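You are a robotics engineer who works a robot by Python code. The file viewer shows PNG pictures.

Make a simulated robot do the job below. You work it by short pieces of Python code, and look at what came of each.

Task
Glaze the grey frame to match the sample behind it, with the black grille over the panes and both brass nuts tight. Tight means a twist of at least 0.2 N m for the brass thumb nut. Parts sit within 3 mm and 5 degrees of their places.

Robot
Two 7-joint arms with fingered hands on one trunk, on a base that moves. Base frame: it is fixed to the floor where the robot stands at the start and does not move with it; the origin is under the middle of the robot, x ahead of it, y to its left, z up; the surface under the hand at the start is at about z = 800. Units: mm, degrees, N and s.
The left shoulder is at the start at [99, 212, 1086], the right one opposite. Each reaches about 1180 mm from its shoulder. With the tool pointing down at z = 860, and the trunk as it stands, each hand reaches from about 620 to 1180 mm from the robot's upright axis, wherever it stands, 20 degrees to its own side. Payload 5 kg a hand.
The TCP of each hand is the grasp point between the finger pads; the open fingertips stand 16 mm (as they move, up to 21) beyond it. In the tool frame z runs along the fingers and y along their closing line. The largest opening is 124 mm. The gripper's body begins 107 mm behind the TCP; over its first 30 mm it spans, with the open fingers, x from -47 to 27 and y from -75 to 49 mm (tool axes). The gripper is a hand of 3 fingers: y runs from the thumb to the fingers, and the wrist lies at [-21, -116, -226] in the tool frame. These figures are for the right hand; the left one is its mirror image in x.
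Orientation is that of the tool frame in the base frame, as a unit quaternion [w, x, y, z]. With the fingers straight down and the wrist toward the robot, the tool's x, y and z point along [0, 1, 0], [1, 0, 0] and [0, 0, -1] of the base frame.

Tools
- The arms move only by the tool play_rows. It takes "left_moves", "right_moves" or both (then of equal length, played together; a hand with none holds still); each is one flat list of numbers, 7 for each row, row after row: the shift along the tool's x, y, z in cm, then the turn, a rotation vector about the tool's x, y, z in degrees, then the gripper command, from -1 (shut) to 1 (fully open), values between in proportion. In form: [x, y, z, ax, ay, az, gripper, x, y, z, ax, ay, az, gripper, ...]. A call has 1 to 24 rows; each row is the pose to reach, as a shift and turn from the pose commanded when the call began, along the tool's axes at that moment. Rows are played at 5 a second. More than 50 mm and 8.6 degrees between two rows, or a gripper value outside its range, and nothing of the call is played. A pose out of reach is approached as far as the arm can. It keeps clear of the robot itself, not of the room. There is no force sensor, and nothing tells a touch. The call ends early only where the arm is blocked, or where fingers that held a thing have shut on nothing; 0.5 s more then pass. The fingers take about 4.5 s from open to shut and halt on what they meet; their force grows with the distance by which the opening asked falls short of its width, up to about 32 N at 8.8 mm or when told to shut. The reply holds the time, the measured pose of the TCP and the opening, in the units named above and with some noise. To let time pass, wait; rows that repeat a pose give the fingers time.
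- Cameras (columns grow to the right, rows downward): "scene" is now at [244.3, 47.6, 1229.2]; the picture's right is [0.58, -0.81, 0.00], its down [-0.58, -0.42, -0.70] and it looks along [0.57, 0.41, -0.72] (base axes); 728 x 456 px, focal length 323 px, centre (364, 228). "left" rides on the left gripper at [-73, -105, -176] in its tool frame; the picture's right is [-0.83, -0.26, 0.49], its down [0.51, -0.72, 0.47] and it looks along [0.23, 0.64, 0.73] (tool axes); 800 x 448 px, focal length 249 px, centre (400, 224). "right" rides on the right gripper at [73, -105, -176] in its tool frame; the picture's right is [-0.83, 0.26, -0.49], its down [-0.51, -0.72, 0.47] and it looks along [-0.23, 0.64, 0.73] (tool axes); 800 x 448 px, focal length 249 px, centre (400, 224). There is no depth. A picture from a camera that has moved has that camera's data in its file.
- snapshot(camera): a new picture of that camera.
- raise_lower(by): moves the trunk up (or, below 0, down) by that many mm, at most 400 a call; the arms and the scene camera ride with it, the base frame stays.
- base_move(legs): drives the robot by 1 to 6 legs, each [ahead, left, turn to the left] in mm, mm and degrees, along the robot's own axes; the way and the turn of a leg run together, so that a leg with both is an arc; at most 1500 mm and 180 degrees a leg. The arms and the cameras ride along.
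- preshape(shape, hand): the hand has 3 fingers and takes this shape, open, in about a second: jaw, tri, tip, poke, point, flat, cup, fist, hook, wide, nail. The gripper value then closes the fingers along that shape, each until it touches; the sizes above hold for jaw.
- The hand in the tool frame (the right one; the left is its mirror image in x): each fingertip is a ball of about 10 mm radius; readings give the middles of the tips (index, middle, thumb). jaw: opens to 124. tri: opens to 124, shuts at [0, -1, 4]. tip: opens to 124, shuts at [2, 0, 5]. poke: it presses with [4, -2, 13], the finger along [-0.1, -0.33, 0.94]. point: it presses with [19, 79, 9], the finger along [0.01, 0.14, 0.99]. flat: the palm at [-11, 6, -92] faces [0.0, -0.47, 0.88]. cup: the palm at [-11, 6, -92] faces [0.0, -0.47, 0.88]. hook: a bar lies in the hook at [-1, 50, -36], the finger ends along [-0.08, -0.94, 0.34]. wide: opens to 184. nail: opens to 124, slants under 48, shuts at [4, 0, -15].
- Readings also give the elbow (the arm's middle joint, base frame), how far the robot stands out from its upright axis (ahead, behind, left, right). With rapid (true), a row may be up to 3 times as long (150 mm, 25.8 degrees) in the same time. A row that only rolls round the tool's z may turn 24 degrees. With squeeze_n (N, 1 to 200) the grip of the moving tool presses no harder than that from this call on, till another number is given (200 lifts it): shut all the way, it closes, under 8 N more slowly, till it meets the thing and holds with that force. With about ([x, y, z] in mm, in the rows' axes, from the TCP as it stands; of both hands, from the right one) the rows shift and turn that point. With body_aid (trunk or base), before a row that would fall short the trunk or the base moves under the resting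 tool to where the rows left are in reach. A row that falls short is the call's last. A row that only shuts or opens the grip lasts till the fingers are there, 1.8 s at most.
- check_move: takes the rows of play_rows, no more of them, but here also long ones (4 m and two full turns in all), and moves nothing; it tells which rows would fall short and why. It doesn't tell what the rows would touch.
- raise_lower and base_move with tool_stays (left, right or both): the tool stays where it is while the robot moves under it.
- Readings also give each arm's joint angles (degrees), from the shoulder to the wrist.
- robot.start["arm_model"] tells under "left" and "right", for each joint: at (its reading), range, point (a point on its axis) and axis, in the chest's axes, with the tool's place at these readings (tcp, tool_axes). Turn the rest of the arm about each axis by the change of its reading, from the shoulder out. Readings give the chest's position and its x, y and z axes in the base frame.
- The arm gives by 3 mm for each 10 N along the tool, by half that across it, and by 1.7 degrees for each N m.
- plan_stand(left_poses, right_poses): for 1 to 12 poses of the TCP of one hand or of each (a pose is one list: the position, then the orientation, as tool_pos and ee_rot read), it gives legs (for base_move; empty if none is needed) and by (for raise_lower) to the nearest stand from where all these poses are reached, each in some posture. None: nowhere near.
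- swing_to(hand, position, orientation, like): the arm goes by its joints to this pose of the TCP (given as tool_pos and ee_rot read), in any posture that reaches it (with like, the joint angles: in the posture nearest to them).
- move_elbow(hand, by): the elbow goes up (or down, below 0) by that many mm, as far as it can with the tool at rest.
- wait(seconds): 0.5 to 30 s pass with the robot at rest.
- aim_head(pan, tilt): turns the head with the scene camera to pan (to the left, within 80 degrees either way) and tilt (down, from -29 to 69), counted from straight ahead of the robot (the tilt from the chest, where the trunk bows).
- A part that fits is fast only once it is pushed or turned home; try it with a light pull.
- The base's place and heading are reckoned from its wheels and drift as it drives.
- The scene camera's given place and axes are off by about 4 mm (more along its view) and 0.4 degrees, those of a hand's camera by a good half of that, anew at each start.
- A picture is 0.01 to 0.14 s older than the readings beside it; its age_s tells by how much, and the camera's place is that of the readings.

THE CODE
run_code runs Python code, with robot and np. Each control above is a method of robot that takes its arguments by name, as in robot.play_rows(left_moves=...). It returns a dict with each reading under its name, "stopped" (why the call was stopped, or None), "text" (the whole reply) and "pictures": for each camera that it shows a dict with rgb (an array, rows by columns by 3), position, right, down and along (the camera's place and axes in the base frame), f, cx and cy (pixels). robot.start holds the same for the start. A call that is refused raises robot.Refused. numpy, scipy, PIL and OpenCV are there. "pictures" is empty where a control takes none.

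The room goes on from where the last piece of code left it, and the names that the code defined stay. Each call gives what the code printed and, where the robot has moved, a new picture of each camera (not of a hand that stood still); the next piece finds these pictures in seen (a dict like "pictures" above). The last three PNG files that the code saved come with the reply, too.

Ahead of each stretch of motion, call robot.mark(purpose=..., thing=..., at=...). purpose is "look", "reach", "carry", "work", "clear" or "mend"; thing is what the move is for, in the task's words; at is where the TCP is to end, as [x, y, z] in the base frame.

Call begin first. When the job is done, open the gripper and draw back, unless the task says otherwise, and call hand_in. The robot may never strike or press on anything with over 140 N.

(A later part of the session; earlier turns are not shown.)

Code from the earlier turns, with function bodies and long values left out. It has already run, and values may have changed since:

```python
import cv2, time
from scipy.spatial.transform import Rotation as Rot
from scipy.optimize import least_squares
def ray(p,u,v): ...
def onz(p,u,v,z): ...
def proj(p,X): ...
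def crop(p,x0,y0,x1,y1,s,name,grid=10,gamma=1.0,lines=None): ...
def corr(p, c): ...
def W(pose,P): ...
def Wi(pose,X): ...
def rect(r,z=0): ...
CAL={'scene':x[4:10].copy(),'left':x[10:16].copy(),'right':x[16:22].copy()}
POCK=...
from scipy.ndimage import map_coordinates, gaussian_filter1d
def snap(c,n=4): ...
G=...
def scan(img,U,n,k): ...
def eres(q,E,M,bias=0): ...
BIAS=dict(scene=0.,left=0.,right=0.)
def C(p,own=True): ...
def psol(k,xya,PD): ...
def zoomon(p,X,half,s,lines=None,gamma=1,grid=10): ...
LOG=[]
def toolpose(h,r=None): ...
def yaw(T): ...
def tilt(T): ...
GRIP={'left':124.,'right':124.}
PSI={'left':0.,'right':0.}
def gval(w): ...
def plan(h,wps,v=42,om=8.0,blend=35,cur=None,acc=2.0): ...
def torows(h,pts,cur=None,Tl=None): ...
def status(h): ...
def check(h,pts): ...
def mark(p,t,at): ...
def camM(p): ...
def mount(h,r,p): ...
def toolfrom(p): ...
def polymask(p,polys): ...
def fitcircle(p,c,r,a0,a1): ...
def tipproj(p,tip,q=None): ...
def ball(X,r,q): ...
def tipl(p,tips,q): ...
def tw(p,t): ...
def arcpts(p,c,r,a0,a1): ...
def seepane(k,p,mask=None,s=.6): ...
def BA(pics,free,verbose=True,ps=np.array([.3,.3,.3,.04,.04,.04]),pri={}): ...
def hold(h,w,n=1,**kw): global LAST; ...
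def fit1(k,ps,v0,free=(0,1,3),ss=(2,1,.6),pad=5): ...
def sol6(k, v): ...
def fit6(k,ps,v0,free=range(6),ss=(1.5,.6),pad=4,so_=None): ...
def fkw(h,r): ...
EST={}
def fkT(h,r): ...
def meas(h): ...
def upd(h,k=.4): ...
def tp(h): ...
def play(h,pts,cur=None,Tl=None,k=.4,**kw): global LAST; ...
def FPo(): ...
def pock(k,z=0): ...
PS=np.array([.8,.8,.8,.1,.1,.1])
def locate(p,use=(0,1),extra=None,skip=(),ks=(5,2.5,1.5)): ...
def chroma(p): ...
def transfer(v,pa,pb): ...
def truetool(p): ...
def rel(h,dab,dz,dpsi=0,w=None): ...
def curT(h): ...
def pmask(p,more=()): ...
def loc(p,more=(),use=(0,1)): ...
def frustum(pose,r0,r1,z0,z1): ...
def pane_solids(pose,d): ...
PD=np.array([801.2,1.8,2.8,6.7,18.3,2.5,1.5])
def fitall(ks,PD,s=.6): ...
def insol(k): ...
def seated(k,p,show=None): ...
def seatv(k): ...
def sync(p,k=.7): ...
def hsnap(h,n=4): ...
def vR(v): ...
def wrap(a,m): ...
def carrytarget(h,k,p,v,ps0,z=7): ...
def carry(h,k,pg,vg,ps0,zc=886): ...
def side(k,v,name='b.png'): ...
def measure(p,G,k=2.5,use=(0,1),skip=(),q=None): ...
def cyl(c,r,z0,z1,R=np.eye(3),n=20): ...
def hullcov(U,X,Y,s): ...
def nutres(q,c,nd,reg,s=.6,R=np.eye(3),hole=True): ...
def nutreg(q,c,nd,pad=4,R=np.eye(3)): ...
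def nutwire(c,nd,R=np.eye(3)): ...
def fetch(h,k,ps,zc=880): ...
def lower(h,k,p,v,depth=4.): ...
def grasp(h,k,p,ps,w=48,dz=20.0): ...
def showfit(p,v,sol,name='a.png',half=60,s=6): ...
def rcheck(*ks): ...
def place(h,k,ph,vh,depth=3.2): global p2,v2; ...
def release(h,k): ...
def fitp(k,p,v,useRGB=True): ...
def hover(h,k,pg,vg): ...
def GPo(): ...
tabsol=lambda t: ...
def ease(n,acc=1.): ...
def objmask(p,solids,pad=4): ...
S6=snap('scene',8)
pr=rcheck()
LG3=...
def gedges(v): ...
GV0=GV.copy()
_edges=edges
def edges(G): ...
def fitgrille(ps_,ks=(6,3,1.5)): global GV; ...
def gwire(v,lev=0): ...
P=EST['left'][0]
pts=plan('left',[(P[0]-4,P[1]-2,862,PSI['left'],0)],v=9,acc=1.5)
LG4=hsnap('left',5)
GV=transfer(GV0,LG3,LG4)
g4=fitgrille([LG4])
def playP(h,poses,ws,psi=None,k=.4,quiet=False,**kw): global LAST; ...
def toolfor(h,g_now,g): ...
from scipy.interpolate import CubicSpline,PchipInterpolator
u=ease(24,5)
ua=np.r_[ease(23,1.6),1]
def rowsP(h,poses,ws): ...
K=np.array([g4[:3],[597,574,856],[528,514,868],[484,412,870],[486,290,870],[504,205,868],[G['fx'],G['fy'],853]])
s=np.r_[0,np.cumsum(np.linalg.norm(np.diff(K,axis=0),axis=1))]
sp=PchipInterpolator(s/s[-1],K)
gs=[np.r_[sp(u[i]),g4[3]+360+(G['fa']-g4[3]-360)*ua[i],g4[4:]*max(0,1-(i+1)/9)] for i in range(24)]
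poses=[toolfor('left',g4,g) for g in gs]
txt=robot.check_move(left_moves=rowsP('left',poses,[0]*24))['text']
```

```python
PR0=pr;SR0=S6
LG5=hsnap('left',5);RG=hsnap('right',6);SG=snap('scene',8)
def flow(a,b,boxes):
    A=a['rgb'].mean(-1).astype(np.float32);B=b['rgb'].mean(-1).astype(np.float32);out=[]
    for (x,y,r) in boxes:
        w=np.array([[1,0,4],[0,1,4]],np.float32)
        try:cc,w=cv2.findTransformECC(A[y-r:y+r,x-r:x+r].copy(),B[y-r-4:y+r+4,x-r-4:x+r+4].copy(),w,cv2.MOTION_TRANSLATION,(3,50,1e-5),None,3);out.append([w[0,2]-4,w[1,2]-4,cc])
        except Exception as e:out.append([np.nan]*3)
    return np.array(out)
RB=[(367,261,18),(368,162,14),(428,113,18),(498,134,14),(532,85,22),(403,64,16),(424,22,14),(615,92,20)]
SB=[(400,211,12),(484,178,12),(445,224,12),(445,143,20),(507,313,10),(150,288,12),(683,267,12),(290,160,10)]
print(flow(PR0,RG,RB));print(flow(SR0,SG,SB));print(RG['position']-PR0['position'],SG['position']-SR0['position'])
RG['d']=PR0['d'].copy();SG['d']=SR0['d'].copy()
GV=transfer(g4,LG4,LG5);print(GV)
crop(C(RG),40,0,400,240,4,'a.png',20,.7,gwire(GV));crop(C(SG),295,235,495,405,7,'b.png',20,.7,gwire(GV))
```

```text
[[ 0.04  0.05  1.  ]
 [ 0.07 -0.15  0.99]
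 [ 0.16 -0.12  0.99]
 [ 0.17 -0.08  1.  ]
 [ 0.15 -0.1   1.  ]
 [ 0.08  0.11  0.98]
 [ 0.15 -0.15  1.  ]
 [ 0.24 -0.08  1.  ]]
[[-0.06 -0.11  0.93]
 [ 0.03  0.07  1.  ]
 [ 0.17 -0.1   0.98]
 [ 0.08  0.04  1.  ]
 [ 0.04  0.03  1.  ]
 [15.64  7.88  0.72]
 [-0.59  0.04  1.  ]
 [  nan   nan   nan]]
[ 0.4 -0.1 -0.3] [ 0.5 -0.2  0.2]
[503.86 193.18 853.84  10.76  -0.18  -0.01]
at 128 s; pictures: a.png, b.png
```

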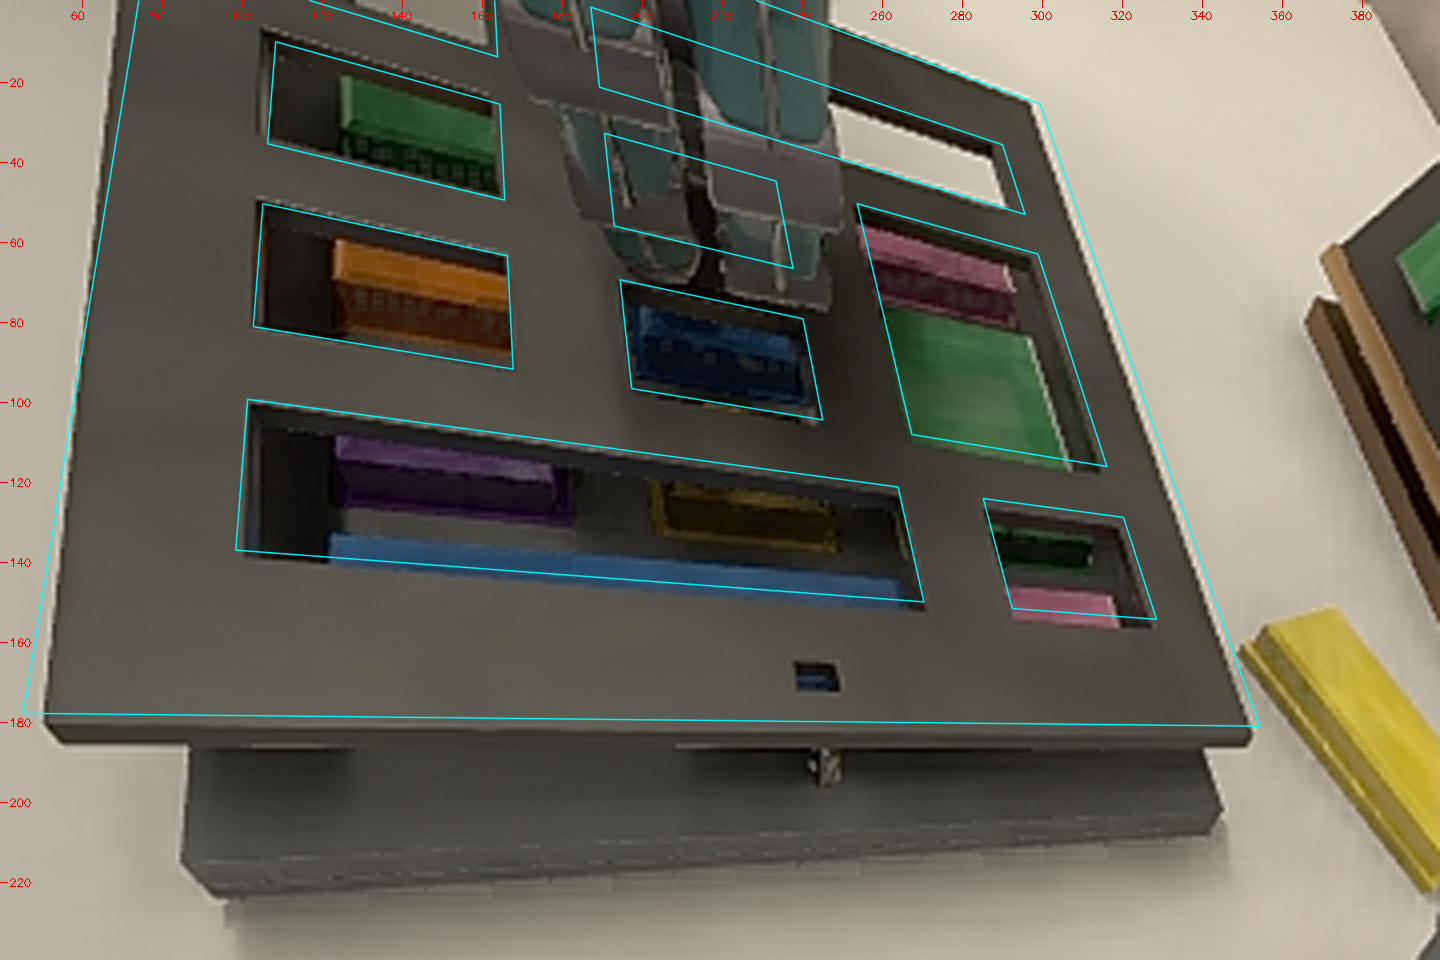

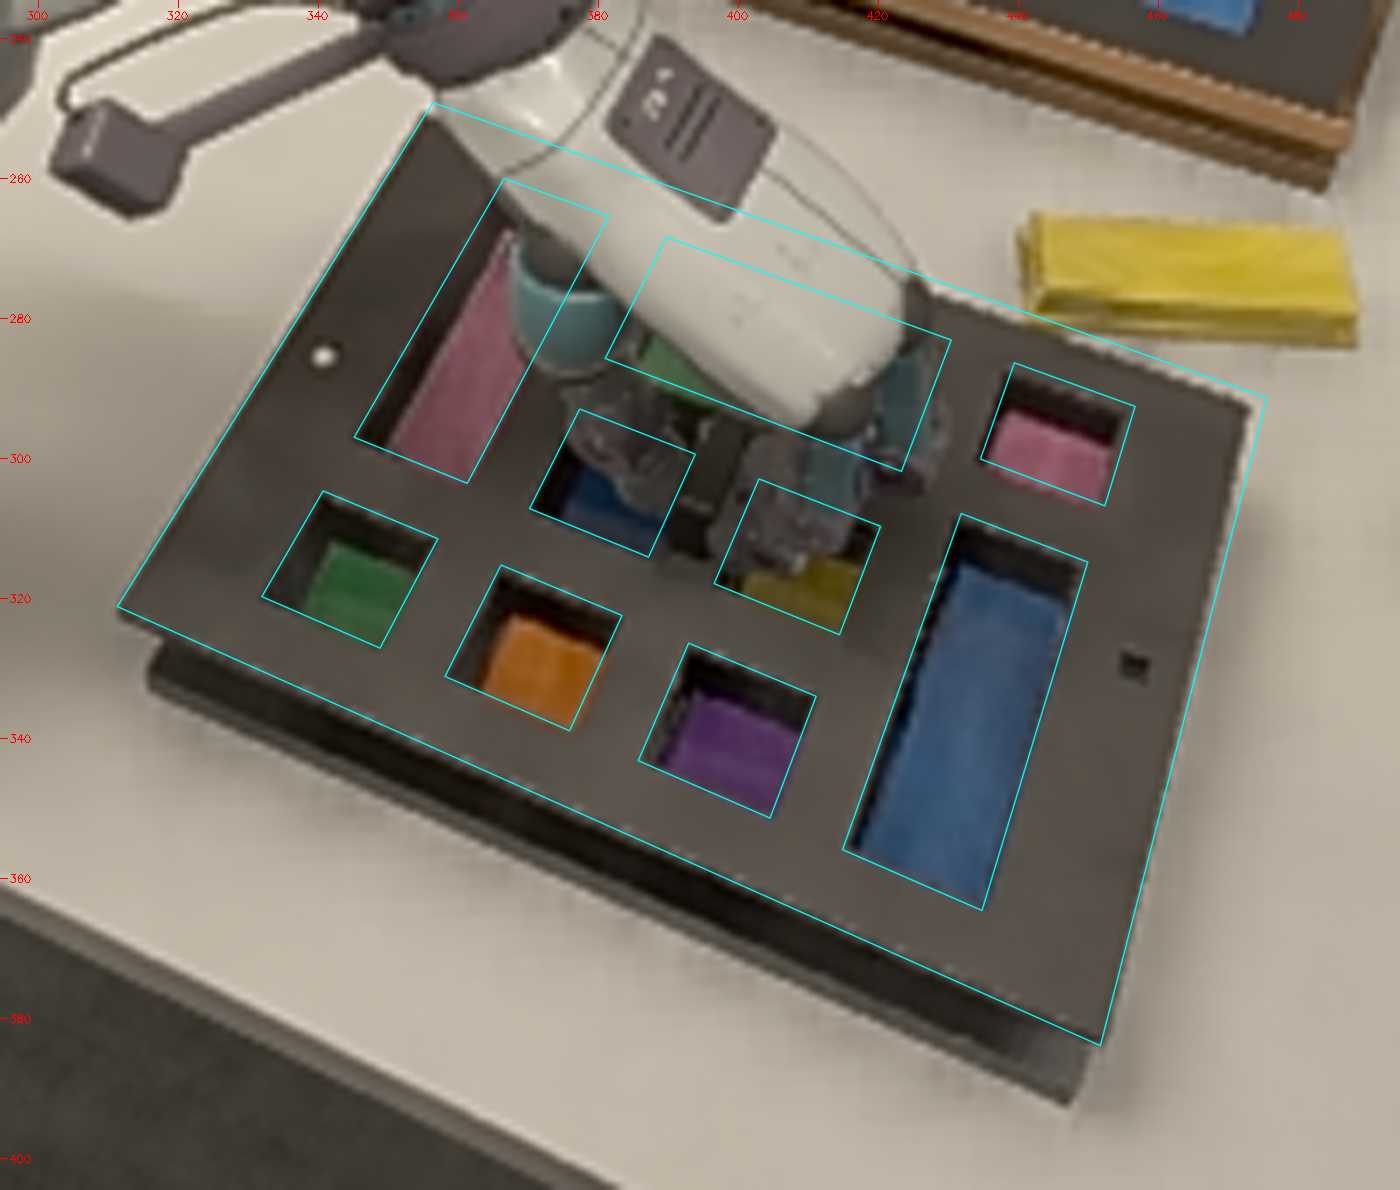

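```python
EP=np.array([[725,383,845],[782,92,845],[845,409,1055.]]);EN=np.cross(EP[1]-EP[0],EP[2]-EP[0]);EN/=np.linalg.norm(EN)
def pt3(q,u,v,easel):
    if not easel:return onz(q,u,v,PD[0]+8)
    d=ray(q,u,v);return q['position']+d*((EP[0]-q['position'])@EN)/(d@EN)
RB=[(367,261,18,0),(375,168,12,0),(428,113,18,1),(498,134,14,1),(532,85,22,1),(403,64,16,1),(424,22,14,1),(615,92,20,1)]
SB=[(484,178,12,1),(445,143,20,1),(507,313,10,0),(683,267,12,0),(518,229,8,0),(547,290,10,0)]
def register(p,ref,B):
    fl=flow(ref,p,[b[:3] for b in B]);qr=C(ref);X=np.array([pt3(qr,b[0],b[1],b[3]) for b in B]);U=np.array([b[:2] for b in B])+fl[:,:2];ok=fl[:,2]>.97
    r=least_squares(lambda d:np.r_[((proj(corr(p,CAL[p['cam']]+d),X)-U)[ok]/.1).ravel(),(d-ref['d'])/PS/.7],ref['d'],loss='soft_l1');p['d']=r.x;print(' registered',p['cam'],ok.sum(),r.x-ref['d'],C(p)['position']-qr['position'])
def measG(p,v,k):
    q=C(p);E=gedges(v);H,Wd=p['rgb'].shape[:2];out=[];img=255*(np.clip(p['rgb'],0,255)/255)**.8
    for j in range(10):
        cen=E[j,0].mean(0)
        for e in range(4):
            A,B=E[j,0,e],E[j,0,(e+1)%4];mid=(A+B)/2;nw=(mid-cen)*(1 if j==0 else -1);nw/=np.linalg.norm(nw);vis=(q['position']-mid)@nw>0
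            if min((A-q['position'])@q['along'],(B-q['position'])@q['along'])<15:continue
            a,b=proj(q,[A,B]);l=np.linalg.norm(b-a);d=(b-a)/l;n=np.array([-d[1],d[0]]);sg=np.sign((proj(q,mid+nw)-proj(q,mid))@n)
            wall=abs((proj(q,(E[j,1,e]+E[j,1,(e+1)%4])/2)-proj(q,mid))@n)
            if vis and wall<2.5:continue
            U=a+np.linspace(3,l-3,int(max(2,(l-6)/2)))[:,None]*d;U=U[(U[:,0]>6)&(U[:,0]<Wd-7)&(U[:,1]>6)&(U[:,1]<H-7)]
            if 'mask' in p and len(U):U=U[p['mask'][U[:,1].astype(int),U[:,0].astype(int)]==0]
            if not len(U):continue
            if len(U)>40:U=U[np.linspace(0,len(U)-1,40).astype(int)]
            t,I=scan(img,U,n*sg,k);g=gaussian_filter1d(I,2.5,axis=1,order=1)*4;g=-g.mean(-1) if vis else np.linalg.norm(g,axis=-1)/1.73
            for u,gi in zip(U,g):
                ix=8+np.argmax(gi[8:-8])
                if gi[ix]<4 or gi[ix]<gi[ix-1] or gi[ix]<gi[ix+1]:continue
                tt=t[ix]+.125*(gi[ix-1]-gi[ix+1])/(gi[ix-1]-2*gi[ix]+gi[ix+1]);out.append([1,j,0,e,sg,*(u+tt*n*sg)])
    return np.array(out)
def fitG(ps_,v,ks=(7,4,2,1.2)):
    v=v.copy()
    for k in ks:
        Ms=[measG(p,v,k if p['cam']!='scene' else max(1.2,k/2)) for p in ps_];E=edges(G);qs=[C(p) for p in ps_];g0=v.copy()
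        def f(v):
            E[1]=gedges(v);e=np.concatenate([eres(q,E,M) for q,M in zip(qs,Ms)]);c=k/4;return np.r_[np.sign(e)*np.sqrt(np.log1p((e/c)**2))*c/.5,(v-g0)/5]
        r=least_squares(f,v);v=r.x
    E[1]=gedges(v);print(' grille',[p['cam'] for p in ps_],Wi(FPo(),v[:3]),round(wrap(v[3]-G['fa'],360),2),v[4:],[(len(M),np.median(abs(eres(q,E,M))).round(2)) for q,M in zip(qs,Ms)]);return v
register(RG,PR0,RB);register(SG,SR0,SB)
RG['mask']=RG['mask']|polymask(RG,[[(160,0),(252,0),(252,82),(190,74)]])
SG['mask']=polymask(SG,[[(354,250),(365,270),(366,286),(374,300),(394,318),(412,318),(432,300),(430,270),(380,240)]])
ga=fitG([RG],GV);gb=fitG([SG],GV);g5=fitG([RG,SG],ga,(3,2,1.2));gl=fitG([LG5],GV)
crop(C(RG),40,0,400,240,4,'a.png',20,.7,gwire(g5)+[np.vstack([f,f[:1]]) for f in[rect([0,-127,7,7],G['gt'])@vR(g5).T+g5[:3]]])
```

```text
registered right 8 [-0.24 -0.17 -0.22  0.    0.01 -0.02] [ 0.06  0.   -0.18]
 registered scene 5 [-1.35 -0.02 -0.23 -0.01  0.07 -0.03] [-0.41  0.81  0.38]
 grille ['right'] [-4.02  1.68 35.39] 0.72 [1.01 1.98] [(529, np.float64(0.15))]
 grille ['scene'] [-3.32  2.47 33.52] 0.75 [0.82 2.02] [(173, np.float64(0.1))]
 grille ['right', 'scene'] [-4.08  1.98 35.18] 0.7 [1.05 1.95] [(526, np.float64(0.15)), (197, np.float64(0.15))]
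 grille ['left'] [-3.97  2.32 35.36] 0.77 [0.88 2.19] [(506, np.float64(0.14))]
at 128 s; pictures: a.png
```

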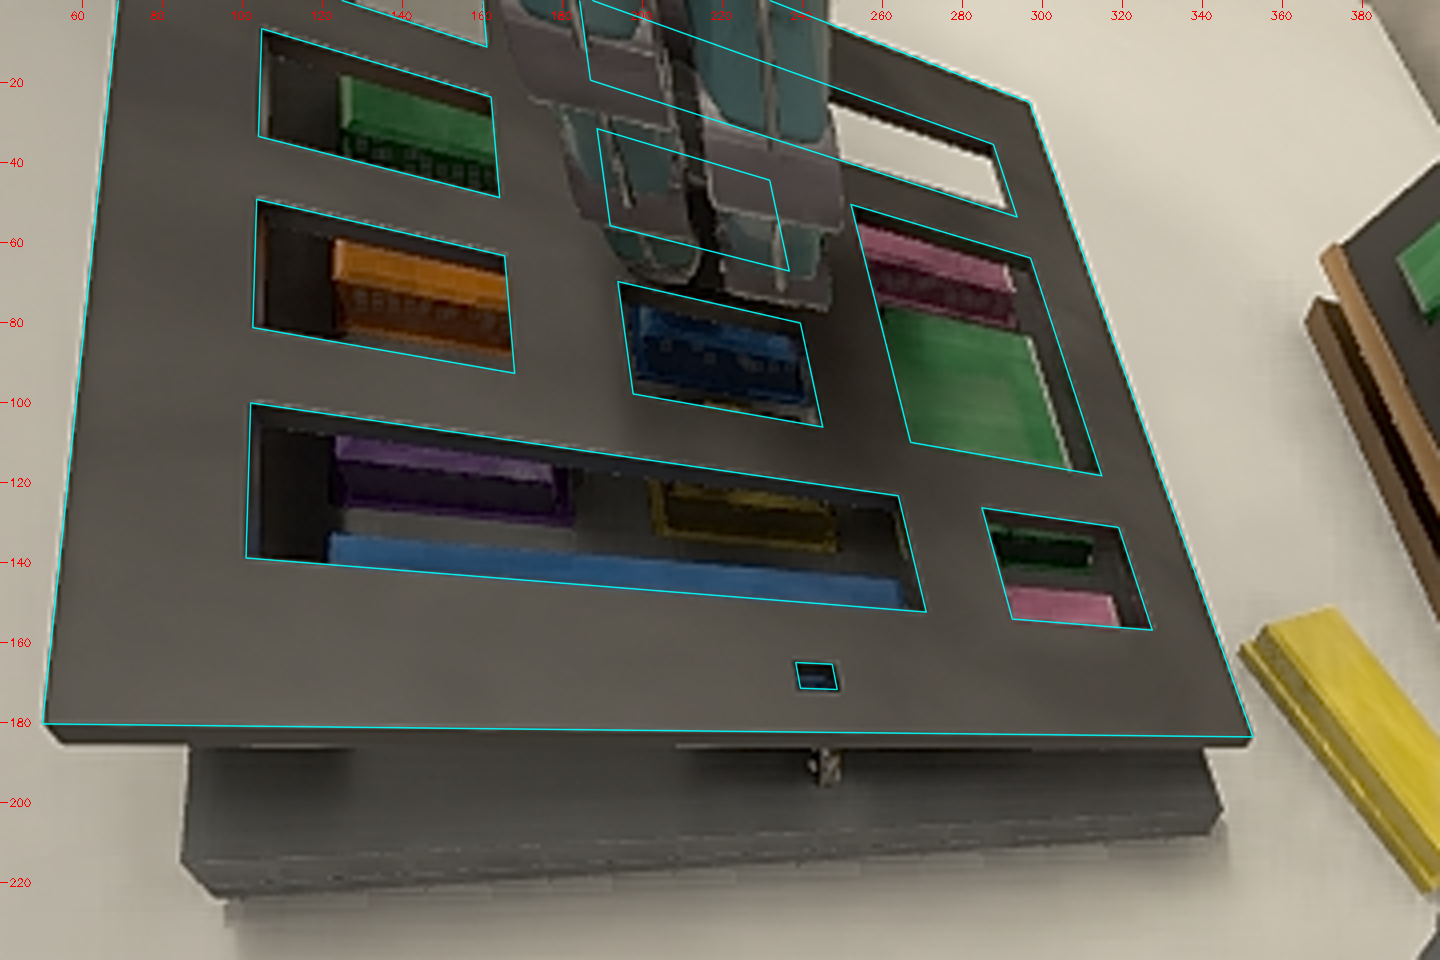

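```python
def gmove(g_now,g_to,n,acc=1.2,k=.1):
    gs=[g_now+(g_to-g_now)*t for t in ease(n,acc)];poses=[toolfor('left',g_now,g) for g in gs];mark('carry','black grille',poses[-1][0]);playP('left',poses,[0]*n,k=k)
def gsee(g,name='a.png'):
    global RG,SG,LGx
    RG=hsnap('right',6);SG=snap('scene',6);register(RG,PR0,RB);register(SG,SR0,SB);LGx=hsnap('left',4)
    dy=proj(C(RG),g[:3])[1]-proj(C(RG),g5[:3])[1]
    RG['mask']=RG['mask']|polymask(RG,[[(160,0),(256,0),(254,84+dy),(190,76+dy)]]);SG['mask']=polymask(SG,[[(352,250),(363,270),(364,290),(372,306),(392,324),(412,324),(432,304),(430,270),(380,240)]])
    ga=fitG([RG],g);gb=fitG([SG],ga,(3,2));gc=fitG([RG,SG],ga,(2,1.2));fitG([LGx],gc)
    crop(C(RG),40,0,400,240,4,name,20,.7,gwire(gc)[:1]+nutwire(W(FPo(),[0,-127.2,0]),[2,17,2])[1:]+nutwire(W(FPo(),[0,127.2,0]),[2,17,2])[1:]);return gc
g5[3]=G['fa']+wrap(g5[3]-G['fa'],360)
gt_=np.r_[W(FPo(),[0,0,21.5]),G['fa'],-.1,-.3];gmove(g5,gt_,5);g6=gsee(gt_)
```

```text
meas-cmd [array([-0.96,  0.18, -2.04]), array([-1.15, -0.08, -1.08]), array([-1.91, -0.3 , -0.4 ])] [array([0.03, 0.01, 0.02]), array([ 0.14, -0.08,  0.  ]), array([ 0.03, -0.07, -0.01])]
left t 129.8 stop None pos [496.83 189.31 868.72] read [496.0, 189.5, 866.8] psi -80.82 tilt [ 5.68 -1.98] w 9.9 
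 tips [[-7.8, 12.7, 5.4], [14.7, 13.2, 4.6], [-0.8, -16.4, 2.8]] q [30.0, 52.1, -20.8, 126.5, 75.4, -70.3, -42.0] chest [36.9, -0.5, 1303.5]
 registered right 8 [-0.06 -0.34 -0.27 -0.   -0.02  0.  ] [ 0.09  0.09 -0.07]
 registered scene 5 [-1.16 -0.01 -0.22 -0.01  0.05 -0.04] [-0.39  0.76  0.36]
 grille ['right'] [ 0.48  0.08 21.06] 0.29 [-0.01 -0.08] [(527, np.float64(0.14))]
 grille ['scene'] [ 0.82  0.65 19.16] 0.24 [-0.26  0.09] [(162, np.float64(0.09))]
 grille ['right', 'scene'] [ 0.42  0.38 20.81] 0.26 [ 0.03 -0.12] [(527, np.float64(0.15)), (163, np.float64(0.21))]
 grille ['left'] [ 0.35 -0.1  20.51] 0.05 [0.08 0.17] [(490, np.float64(0.11))]
at 130 s; pictures: scene, left, a.png
```

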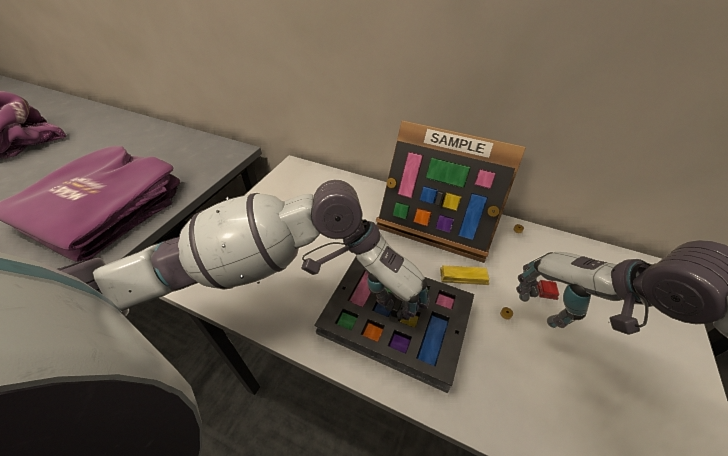

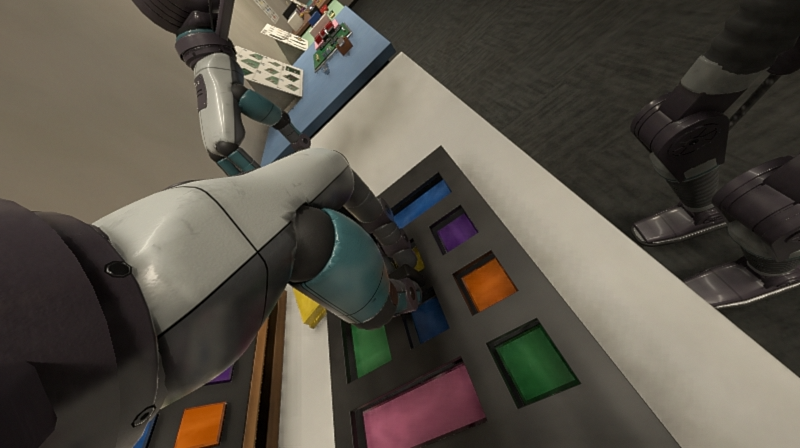

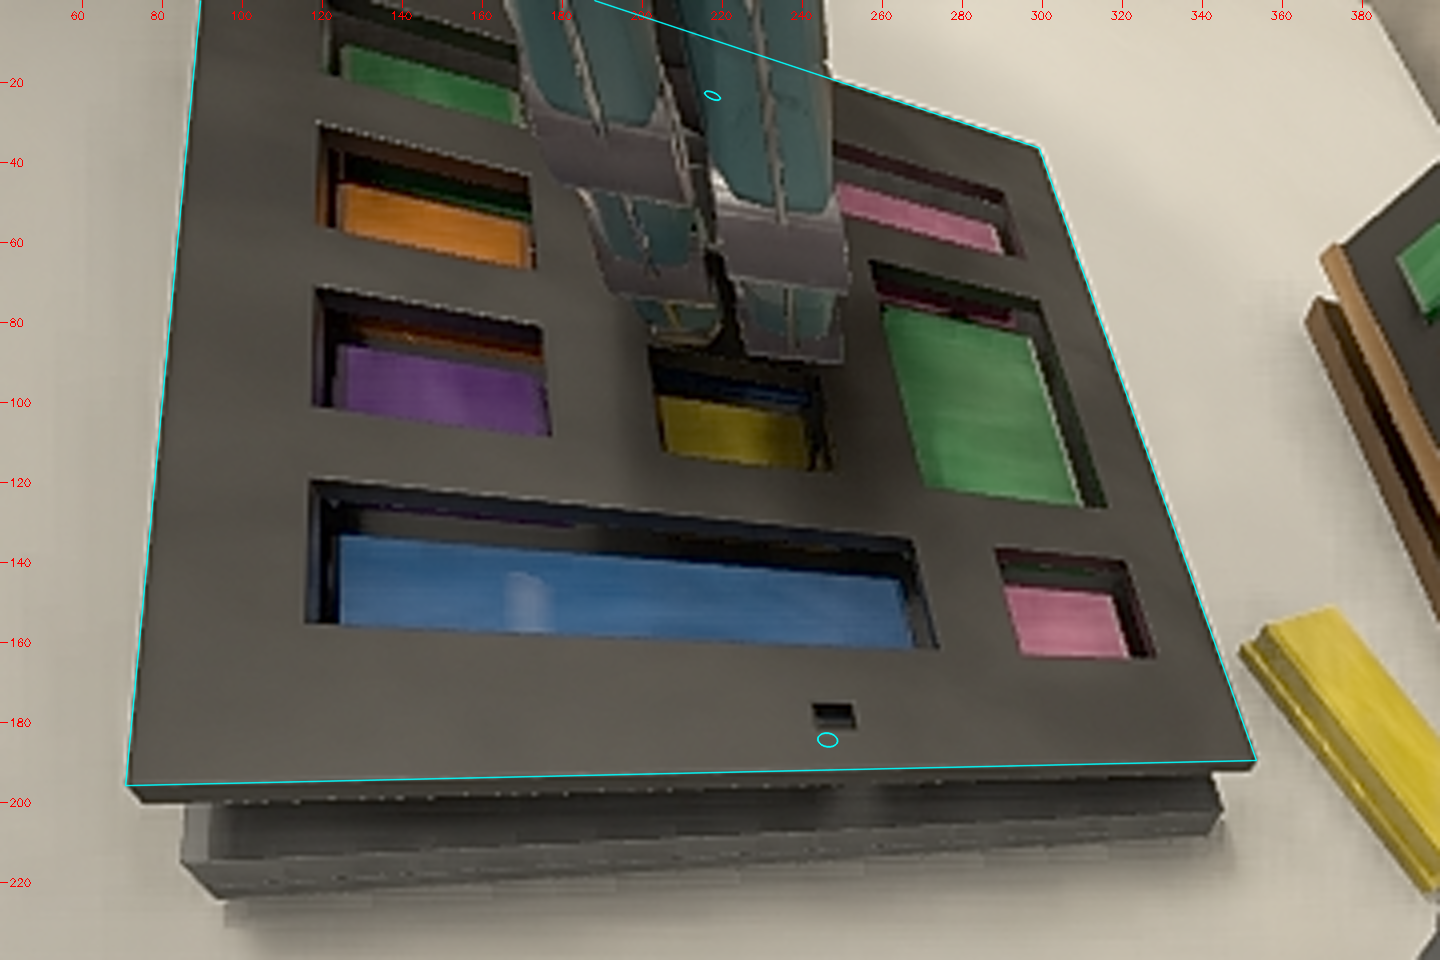

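```python
def gpath(g_now,gs,k=.1):
    poses=[toolfor('left',g_now,g) for g in gs];mark('carry','black grille',poses[-1][0]);playP('left',poses,[0]*len(gs),k=k)
g6[3]=G['fa']+wrap(g6[3]-G['fa'],360);gz=lambda z:np.r_[W(FPo(),[-.15,.1,z]),G['fa']-.02,0,-.1]
gpath(g6,[gz(z) for z in(20,18.5,16.5,14,11.5,9.5)]);g7=gsee(gz(9.5),'b.png')
e=Wi(FPo(),g7[:3])
if e[2]<11.3 and np.abs(g7[4:]).max()<.8:
    g7[3]=G['fa']+wrap(g7[3]-G['fa'],360);gpath(g7,[gz(z) for z in(8,5,2.5,.7,-.3)]);g8=gsee(gz(0))
```

```text
meas-cmd [array([-0.72,  0.5 ,  0.18]), array([-1.26,  0.07, -1.04]), array([-1.63, -0.45, -0.67])] [array([ 0.08, -0.01, -0.17]), array([ 0.1 , -0.03, -0.13]), array([ 0.01,  0.11, -0.16])]
left t 131.4 stop None pos [496.2  189.   857.37] read [495.6, 189.5, 857.6] psi -81.12 tilt [ 5.66 -2.04] w 9.9 
 tips [[-7.8, 12.7, 5.4], [14.7, 13.2, 4.6], [-0.8, -16.4, 2.8]] q [29.5, 51.8, -21.4, 125.6, 75.2, -69.7, -43.3] chest [37.1, -0.6, 1303.5]
 registered right 8 [-0.05 -0.27 -0.2   0.01 -0.01 -0.01] [ 0.34  0.06 -0.25]
 registered scene 5 [-1.18 -0.   -0.18 -0.    0.06 -0.04] [-0.19  0.59  0.33]
 grille ['right'] [ 0.4  -0.38  9.78] -0.01 [0.24 0.28] [(484, np.float64(0.17))]
 grille ['scene'] [1.3  0.3  8.49] -0.04 [-0.35  1.69] [(157, np.float64(0.15))]
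 grille ['right', 'scene'] [ 0.38 -0.18  9.6 ] -0.02 [0.28 0.3 ] [(486, np.float64(0.17)), (149, np.float64(0.25))]
 grille ['left'] [-0.54 -2.17  8.67] 0.15 [0.88 0.85] [(414, np.float64(0.22))]
 meas-cmd [array([-0.89,  0.52,  1.81]), array([0.64, 0.41, 2.5 ]), array([-1.  ,  0.71,  2.44])] [array([ 0.2 , -0.15, -0.13]), array([ 0.22, -0.28,  0.02]), array([ 0.14, -0.23, -0.15])]
left t 132.4 stop None pos [495.35 189.34 847.61] read [494.5, 189.8, 849.2] psi -81.13 tilt [ 6.12 -2.22] w 9.9 
 tips [[-7.8, 12.7, 5.4], [14.7, 13.2, 4.6], [-0.8, -16.4, 2.8]] q [28.5, 51.8, -21.4, 125.4, 74.5, -68.5, -44.3] chest [36.7, 0.2, 1304.1]
 registered right 8 [-0.02 -0.25 -0.1   0.   -0.02 -0.  ] [-0.09 -0.02  0.08]
 registered scene 5 [-1.1  -0.04 -0.17 -0.    0.05 -0.02] [-0.81  0.54  0.55]
 grille ['right'] [-0.06  4.23  4.01] -0.34 [ 1.01 -0.46] [(280, np.float64(0.14))]
 grille ['scene'] [-2.47  1.23  9.45] -0.2 [2.   0.83] [(132, np.float64(0.18))]
 grille ['right', 'scene'] [-0.06  4.24  3.97] -0.34 [ 1.03 -0.43] [(283, np.float64(0.14)), (75, np.float64(0.51))]
 grille ['left'] [1.36 2.98 5.3 ] 0.33 [1.28 2.25] [(303, np.float64(0.28))]
at 132 s; pictures: scene, left, b.png, a.png
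```

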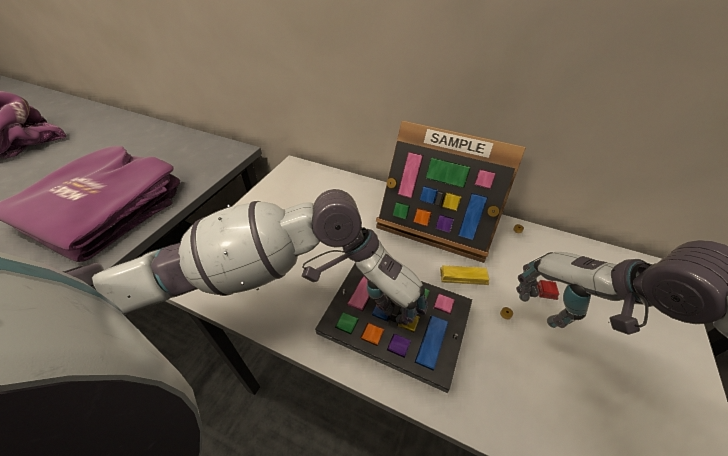

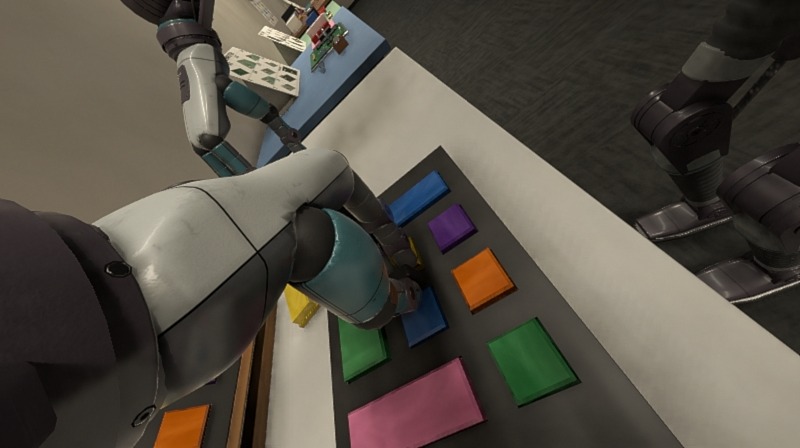

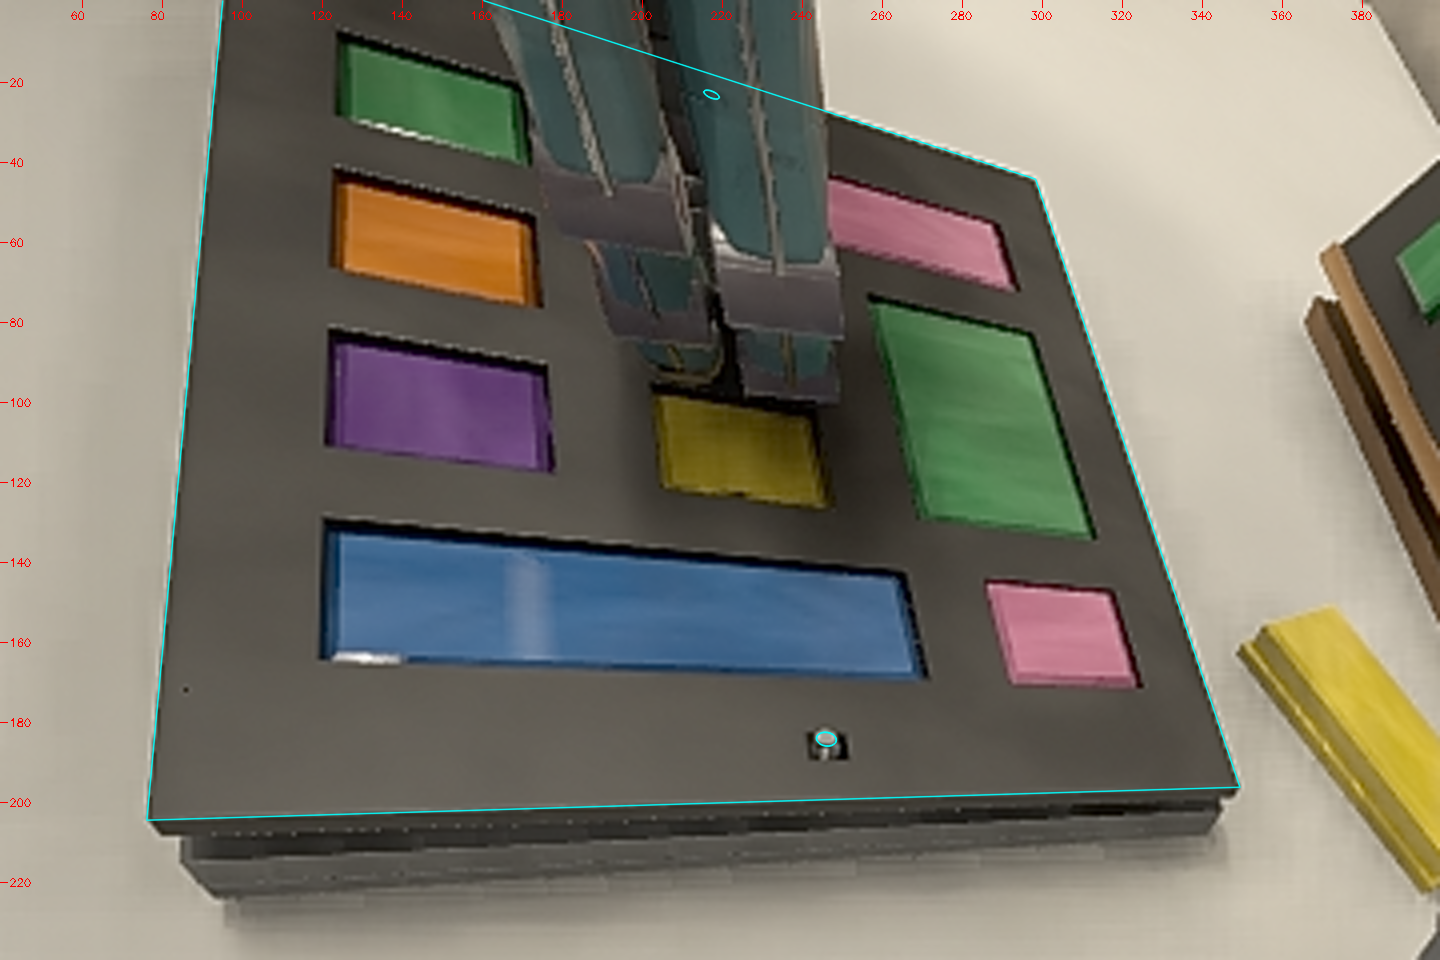

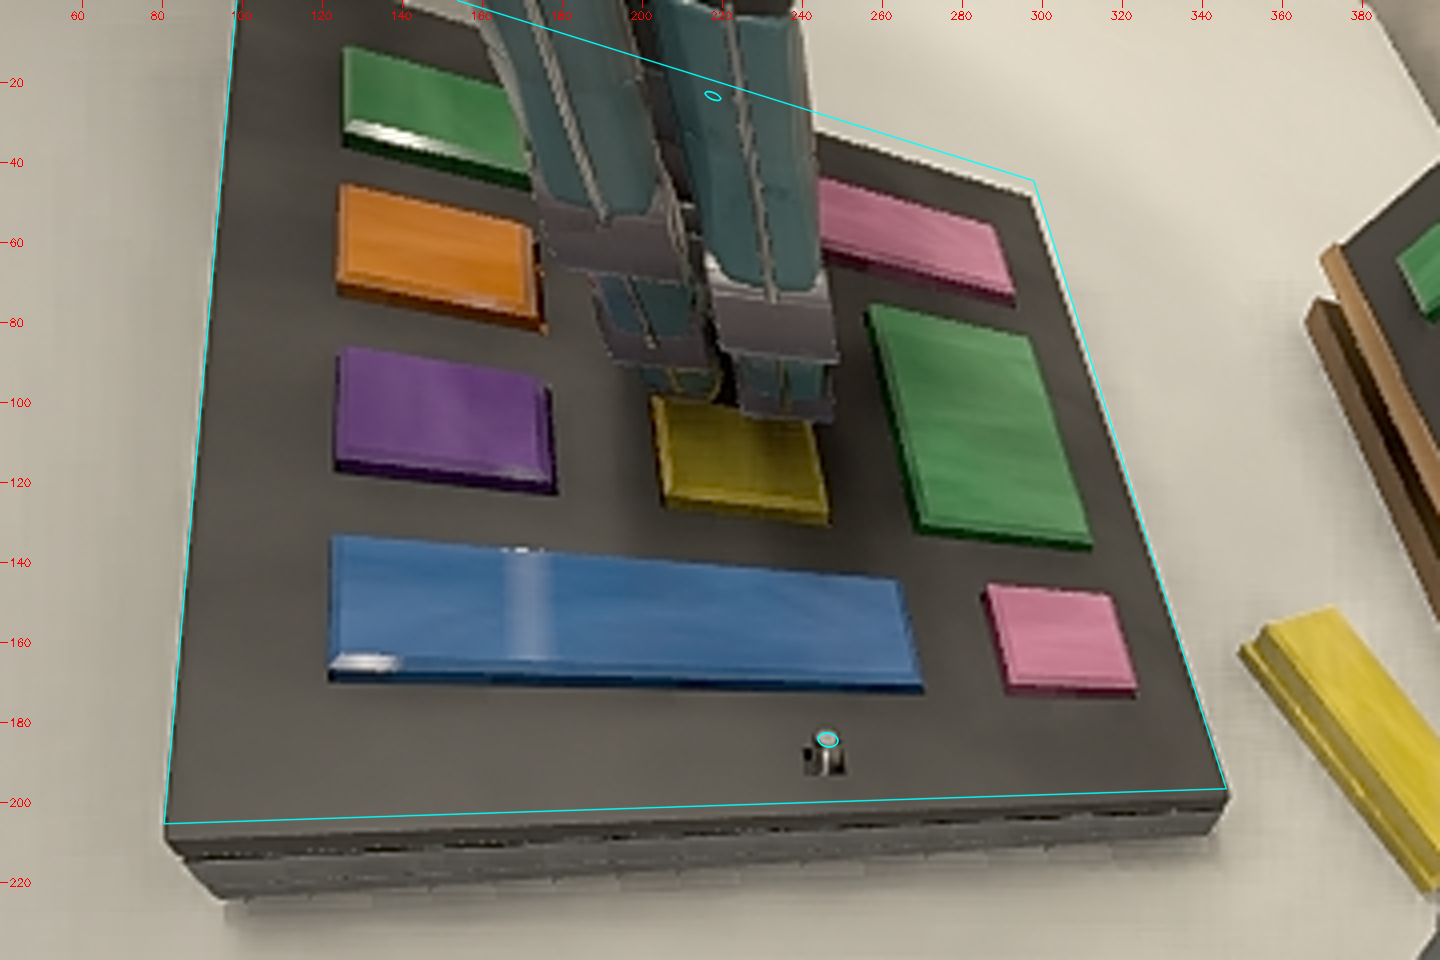

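```python
mark('clear','black grille',[455,490,890]);hold('left',24,1)
P=EST['left'][0];pts=plan('left',[(P[0],P[1],895,PSI['left'],24,18),(455,490,890,-45,40)],blend=25);check('left',pts);play('left',pts)
RG=hsnap('right',6);register(RG,PR0,RB);SG=snap('scene',6);register(SG,SR0,SB);LW=hsnap('left',6)
GV=np.r_[W(FPo(),[0,0,0]),G['fa'],0,0]
crop(C(RG),60,0,380,240,4,'a.png',20,.7);crop(C(RG),60,0,380,240,4,'b.png',20,.7,gwire(GV)[:1])
```

```text
left t 133.8 stop None pos [495.35 189.34 847.61] read [494.9, 189.8, 849.3] psi -81.13 tilt [ 6.12 -2.22] w 27.1 
 tips [[-8.2, 21.9, 5.2], [14.5, 22.3, 4.9], [-0.2, -24.8, 3.4]] q [28.6, 51.8, -21.5, 125.5, 74.3, -68.5, -44.1] chest [36.6, -0.1, 1304.0]
12 rows: every row is in reach
left fingertips at the last pose, as now bent (base frame): [[465.0, 469.0, 884.0], [481.0, 485.0, 884.0], [437.0, 508.0, 886.0]]
 meas-cmd [array([-0.8, -0.8, -0.7]), array([-0.76, -0.49, -0.85]), array([-0.33,  0.74,  1.01])] [array([-0.32, -0.13, -0.23]), array([-0.17, -0.04, -0.25]), array([-0.2 , -0.09, -0.15])]
left t 136.7 stop None pos [454.75 489.93 889.93] read [454.2, 489.2, 889.3] psi -45.08 tilt [ 0.03 -0.09] w 37.9 
 tips [[-8.1, 29.1, 4.5], [15.7, 29.4, 4.7], [1.2, -29.1, 3.4]] q [-12.8, 58.3, 31.6, 118.4, 86.8, -66.2, -39.4] chest [37.1, 0.1, 1303.9]
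 registered right 8 [-0.11 -0.18 -0.12  0.01 -0.   -0.  ] [ 0.03 -0.28 -0.18]
 registered scene 5 [-0.88  0.02 -0.14 -0.01  0.04 -0.04] [-0.3   0.15  0.28]
at 137 s; pictures: scene, left, a.png, b.png
```

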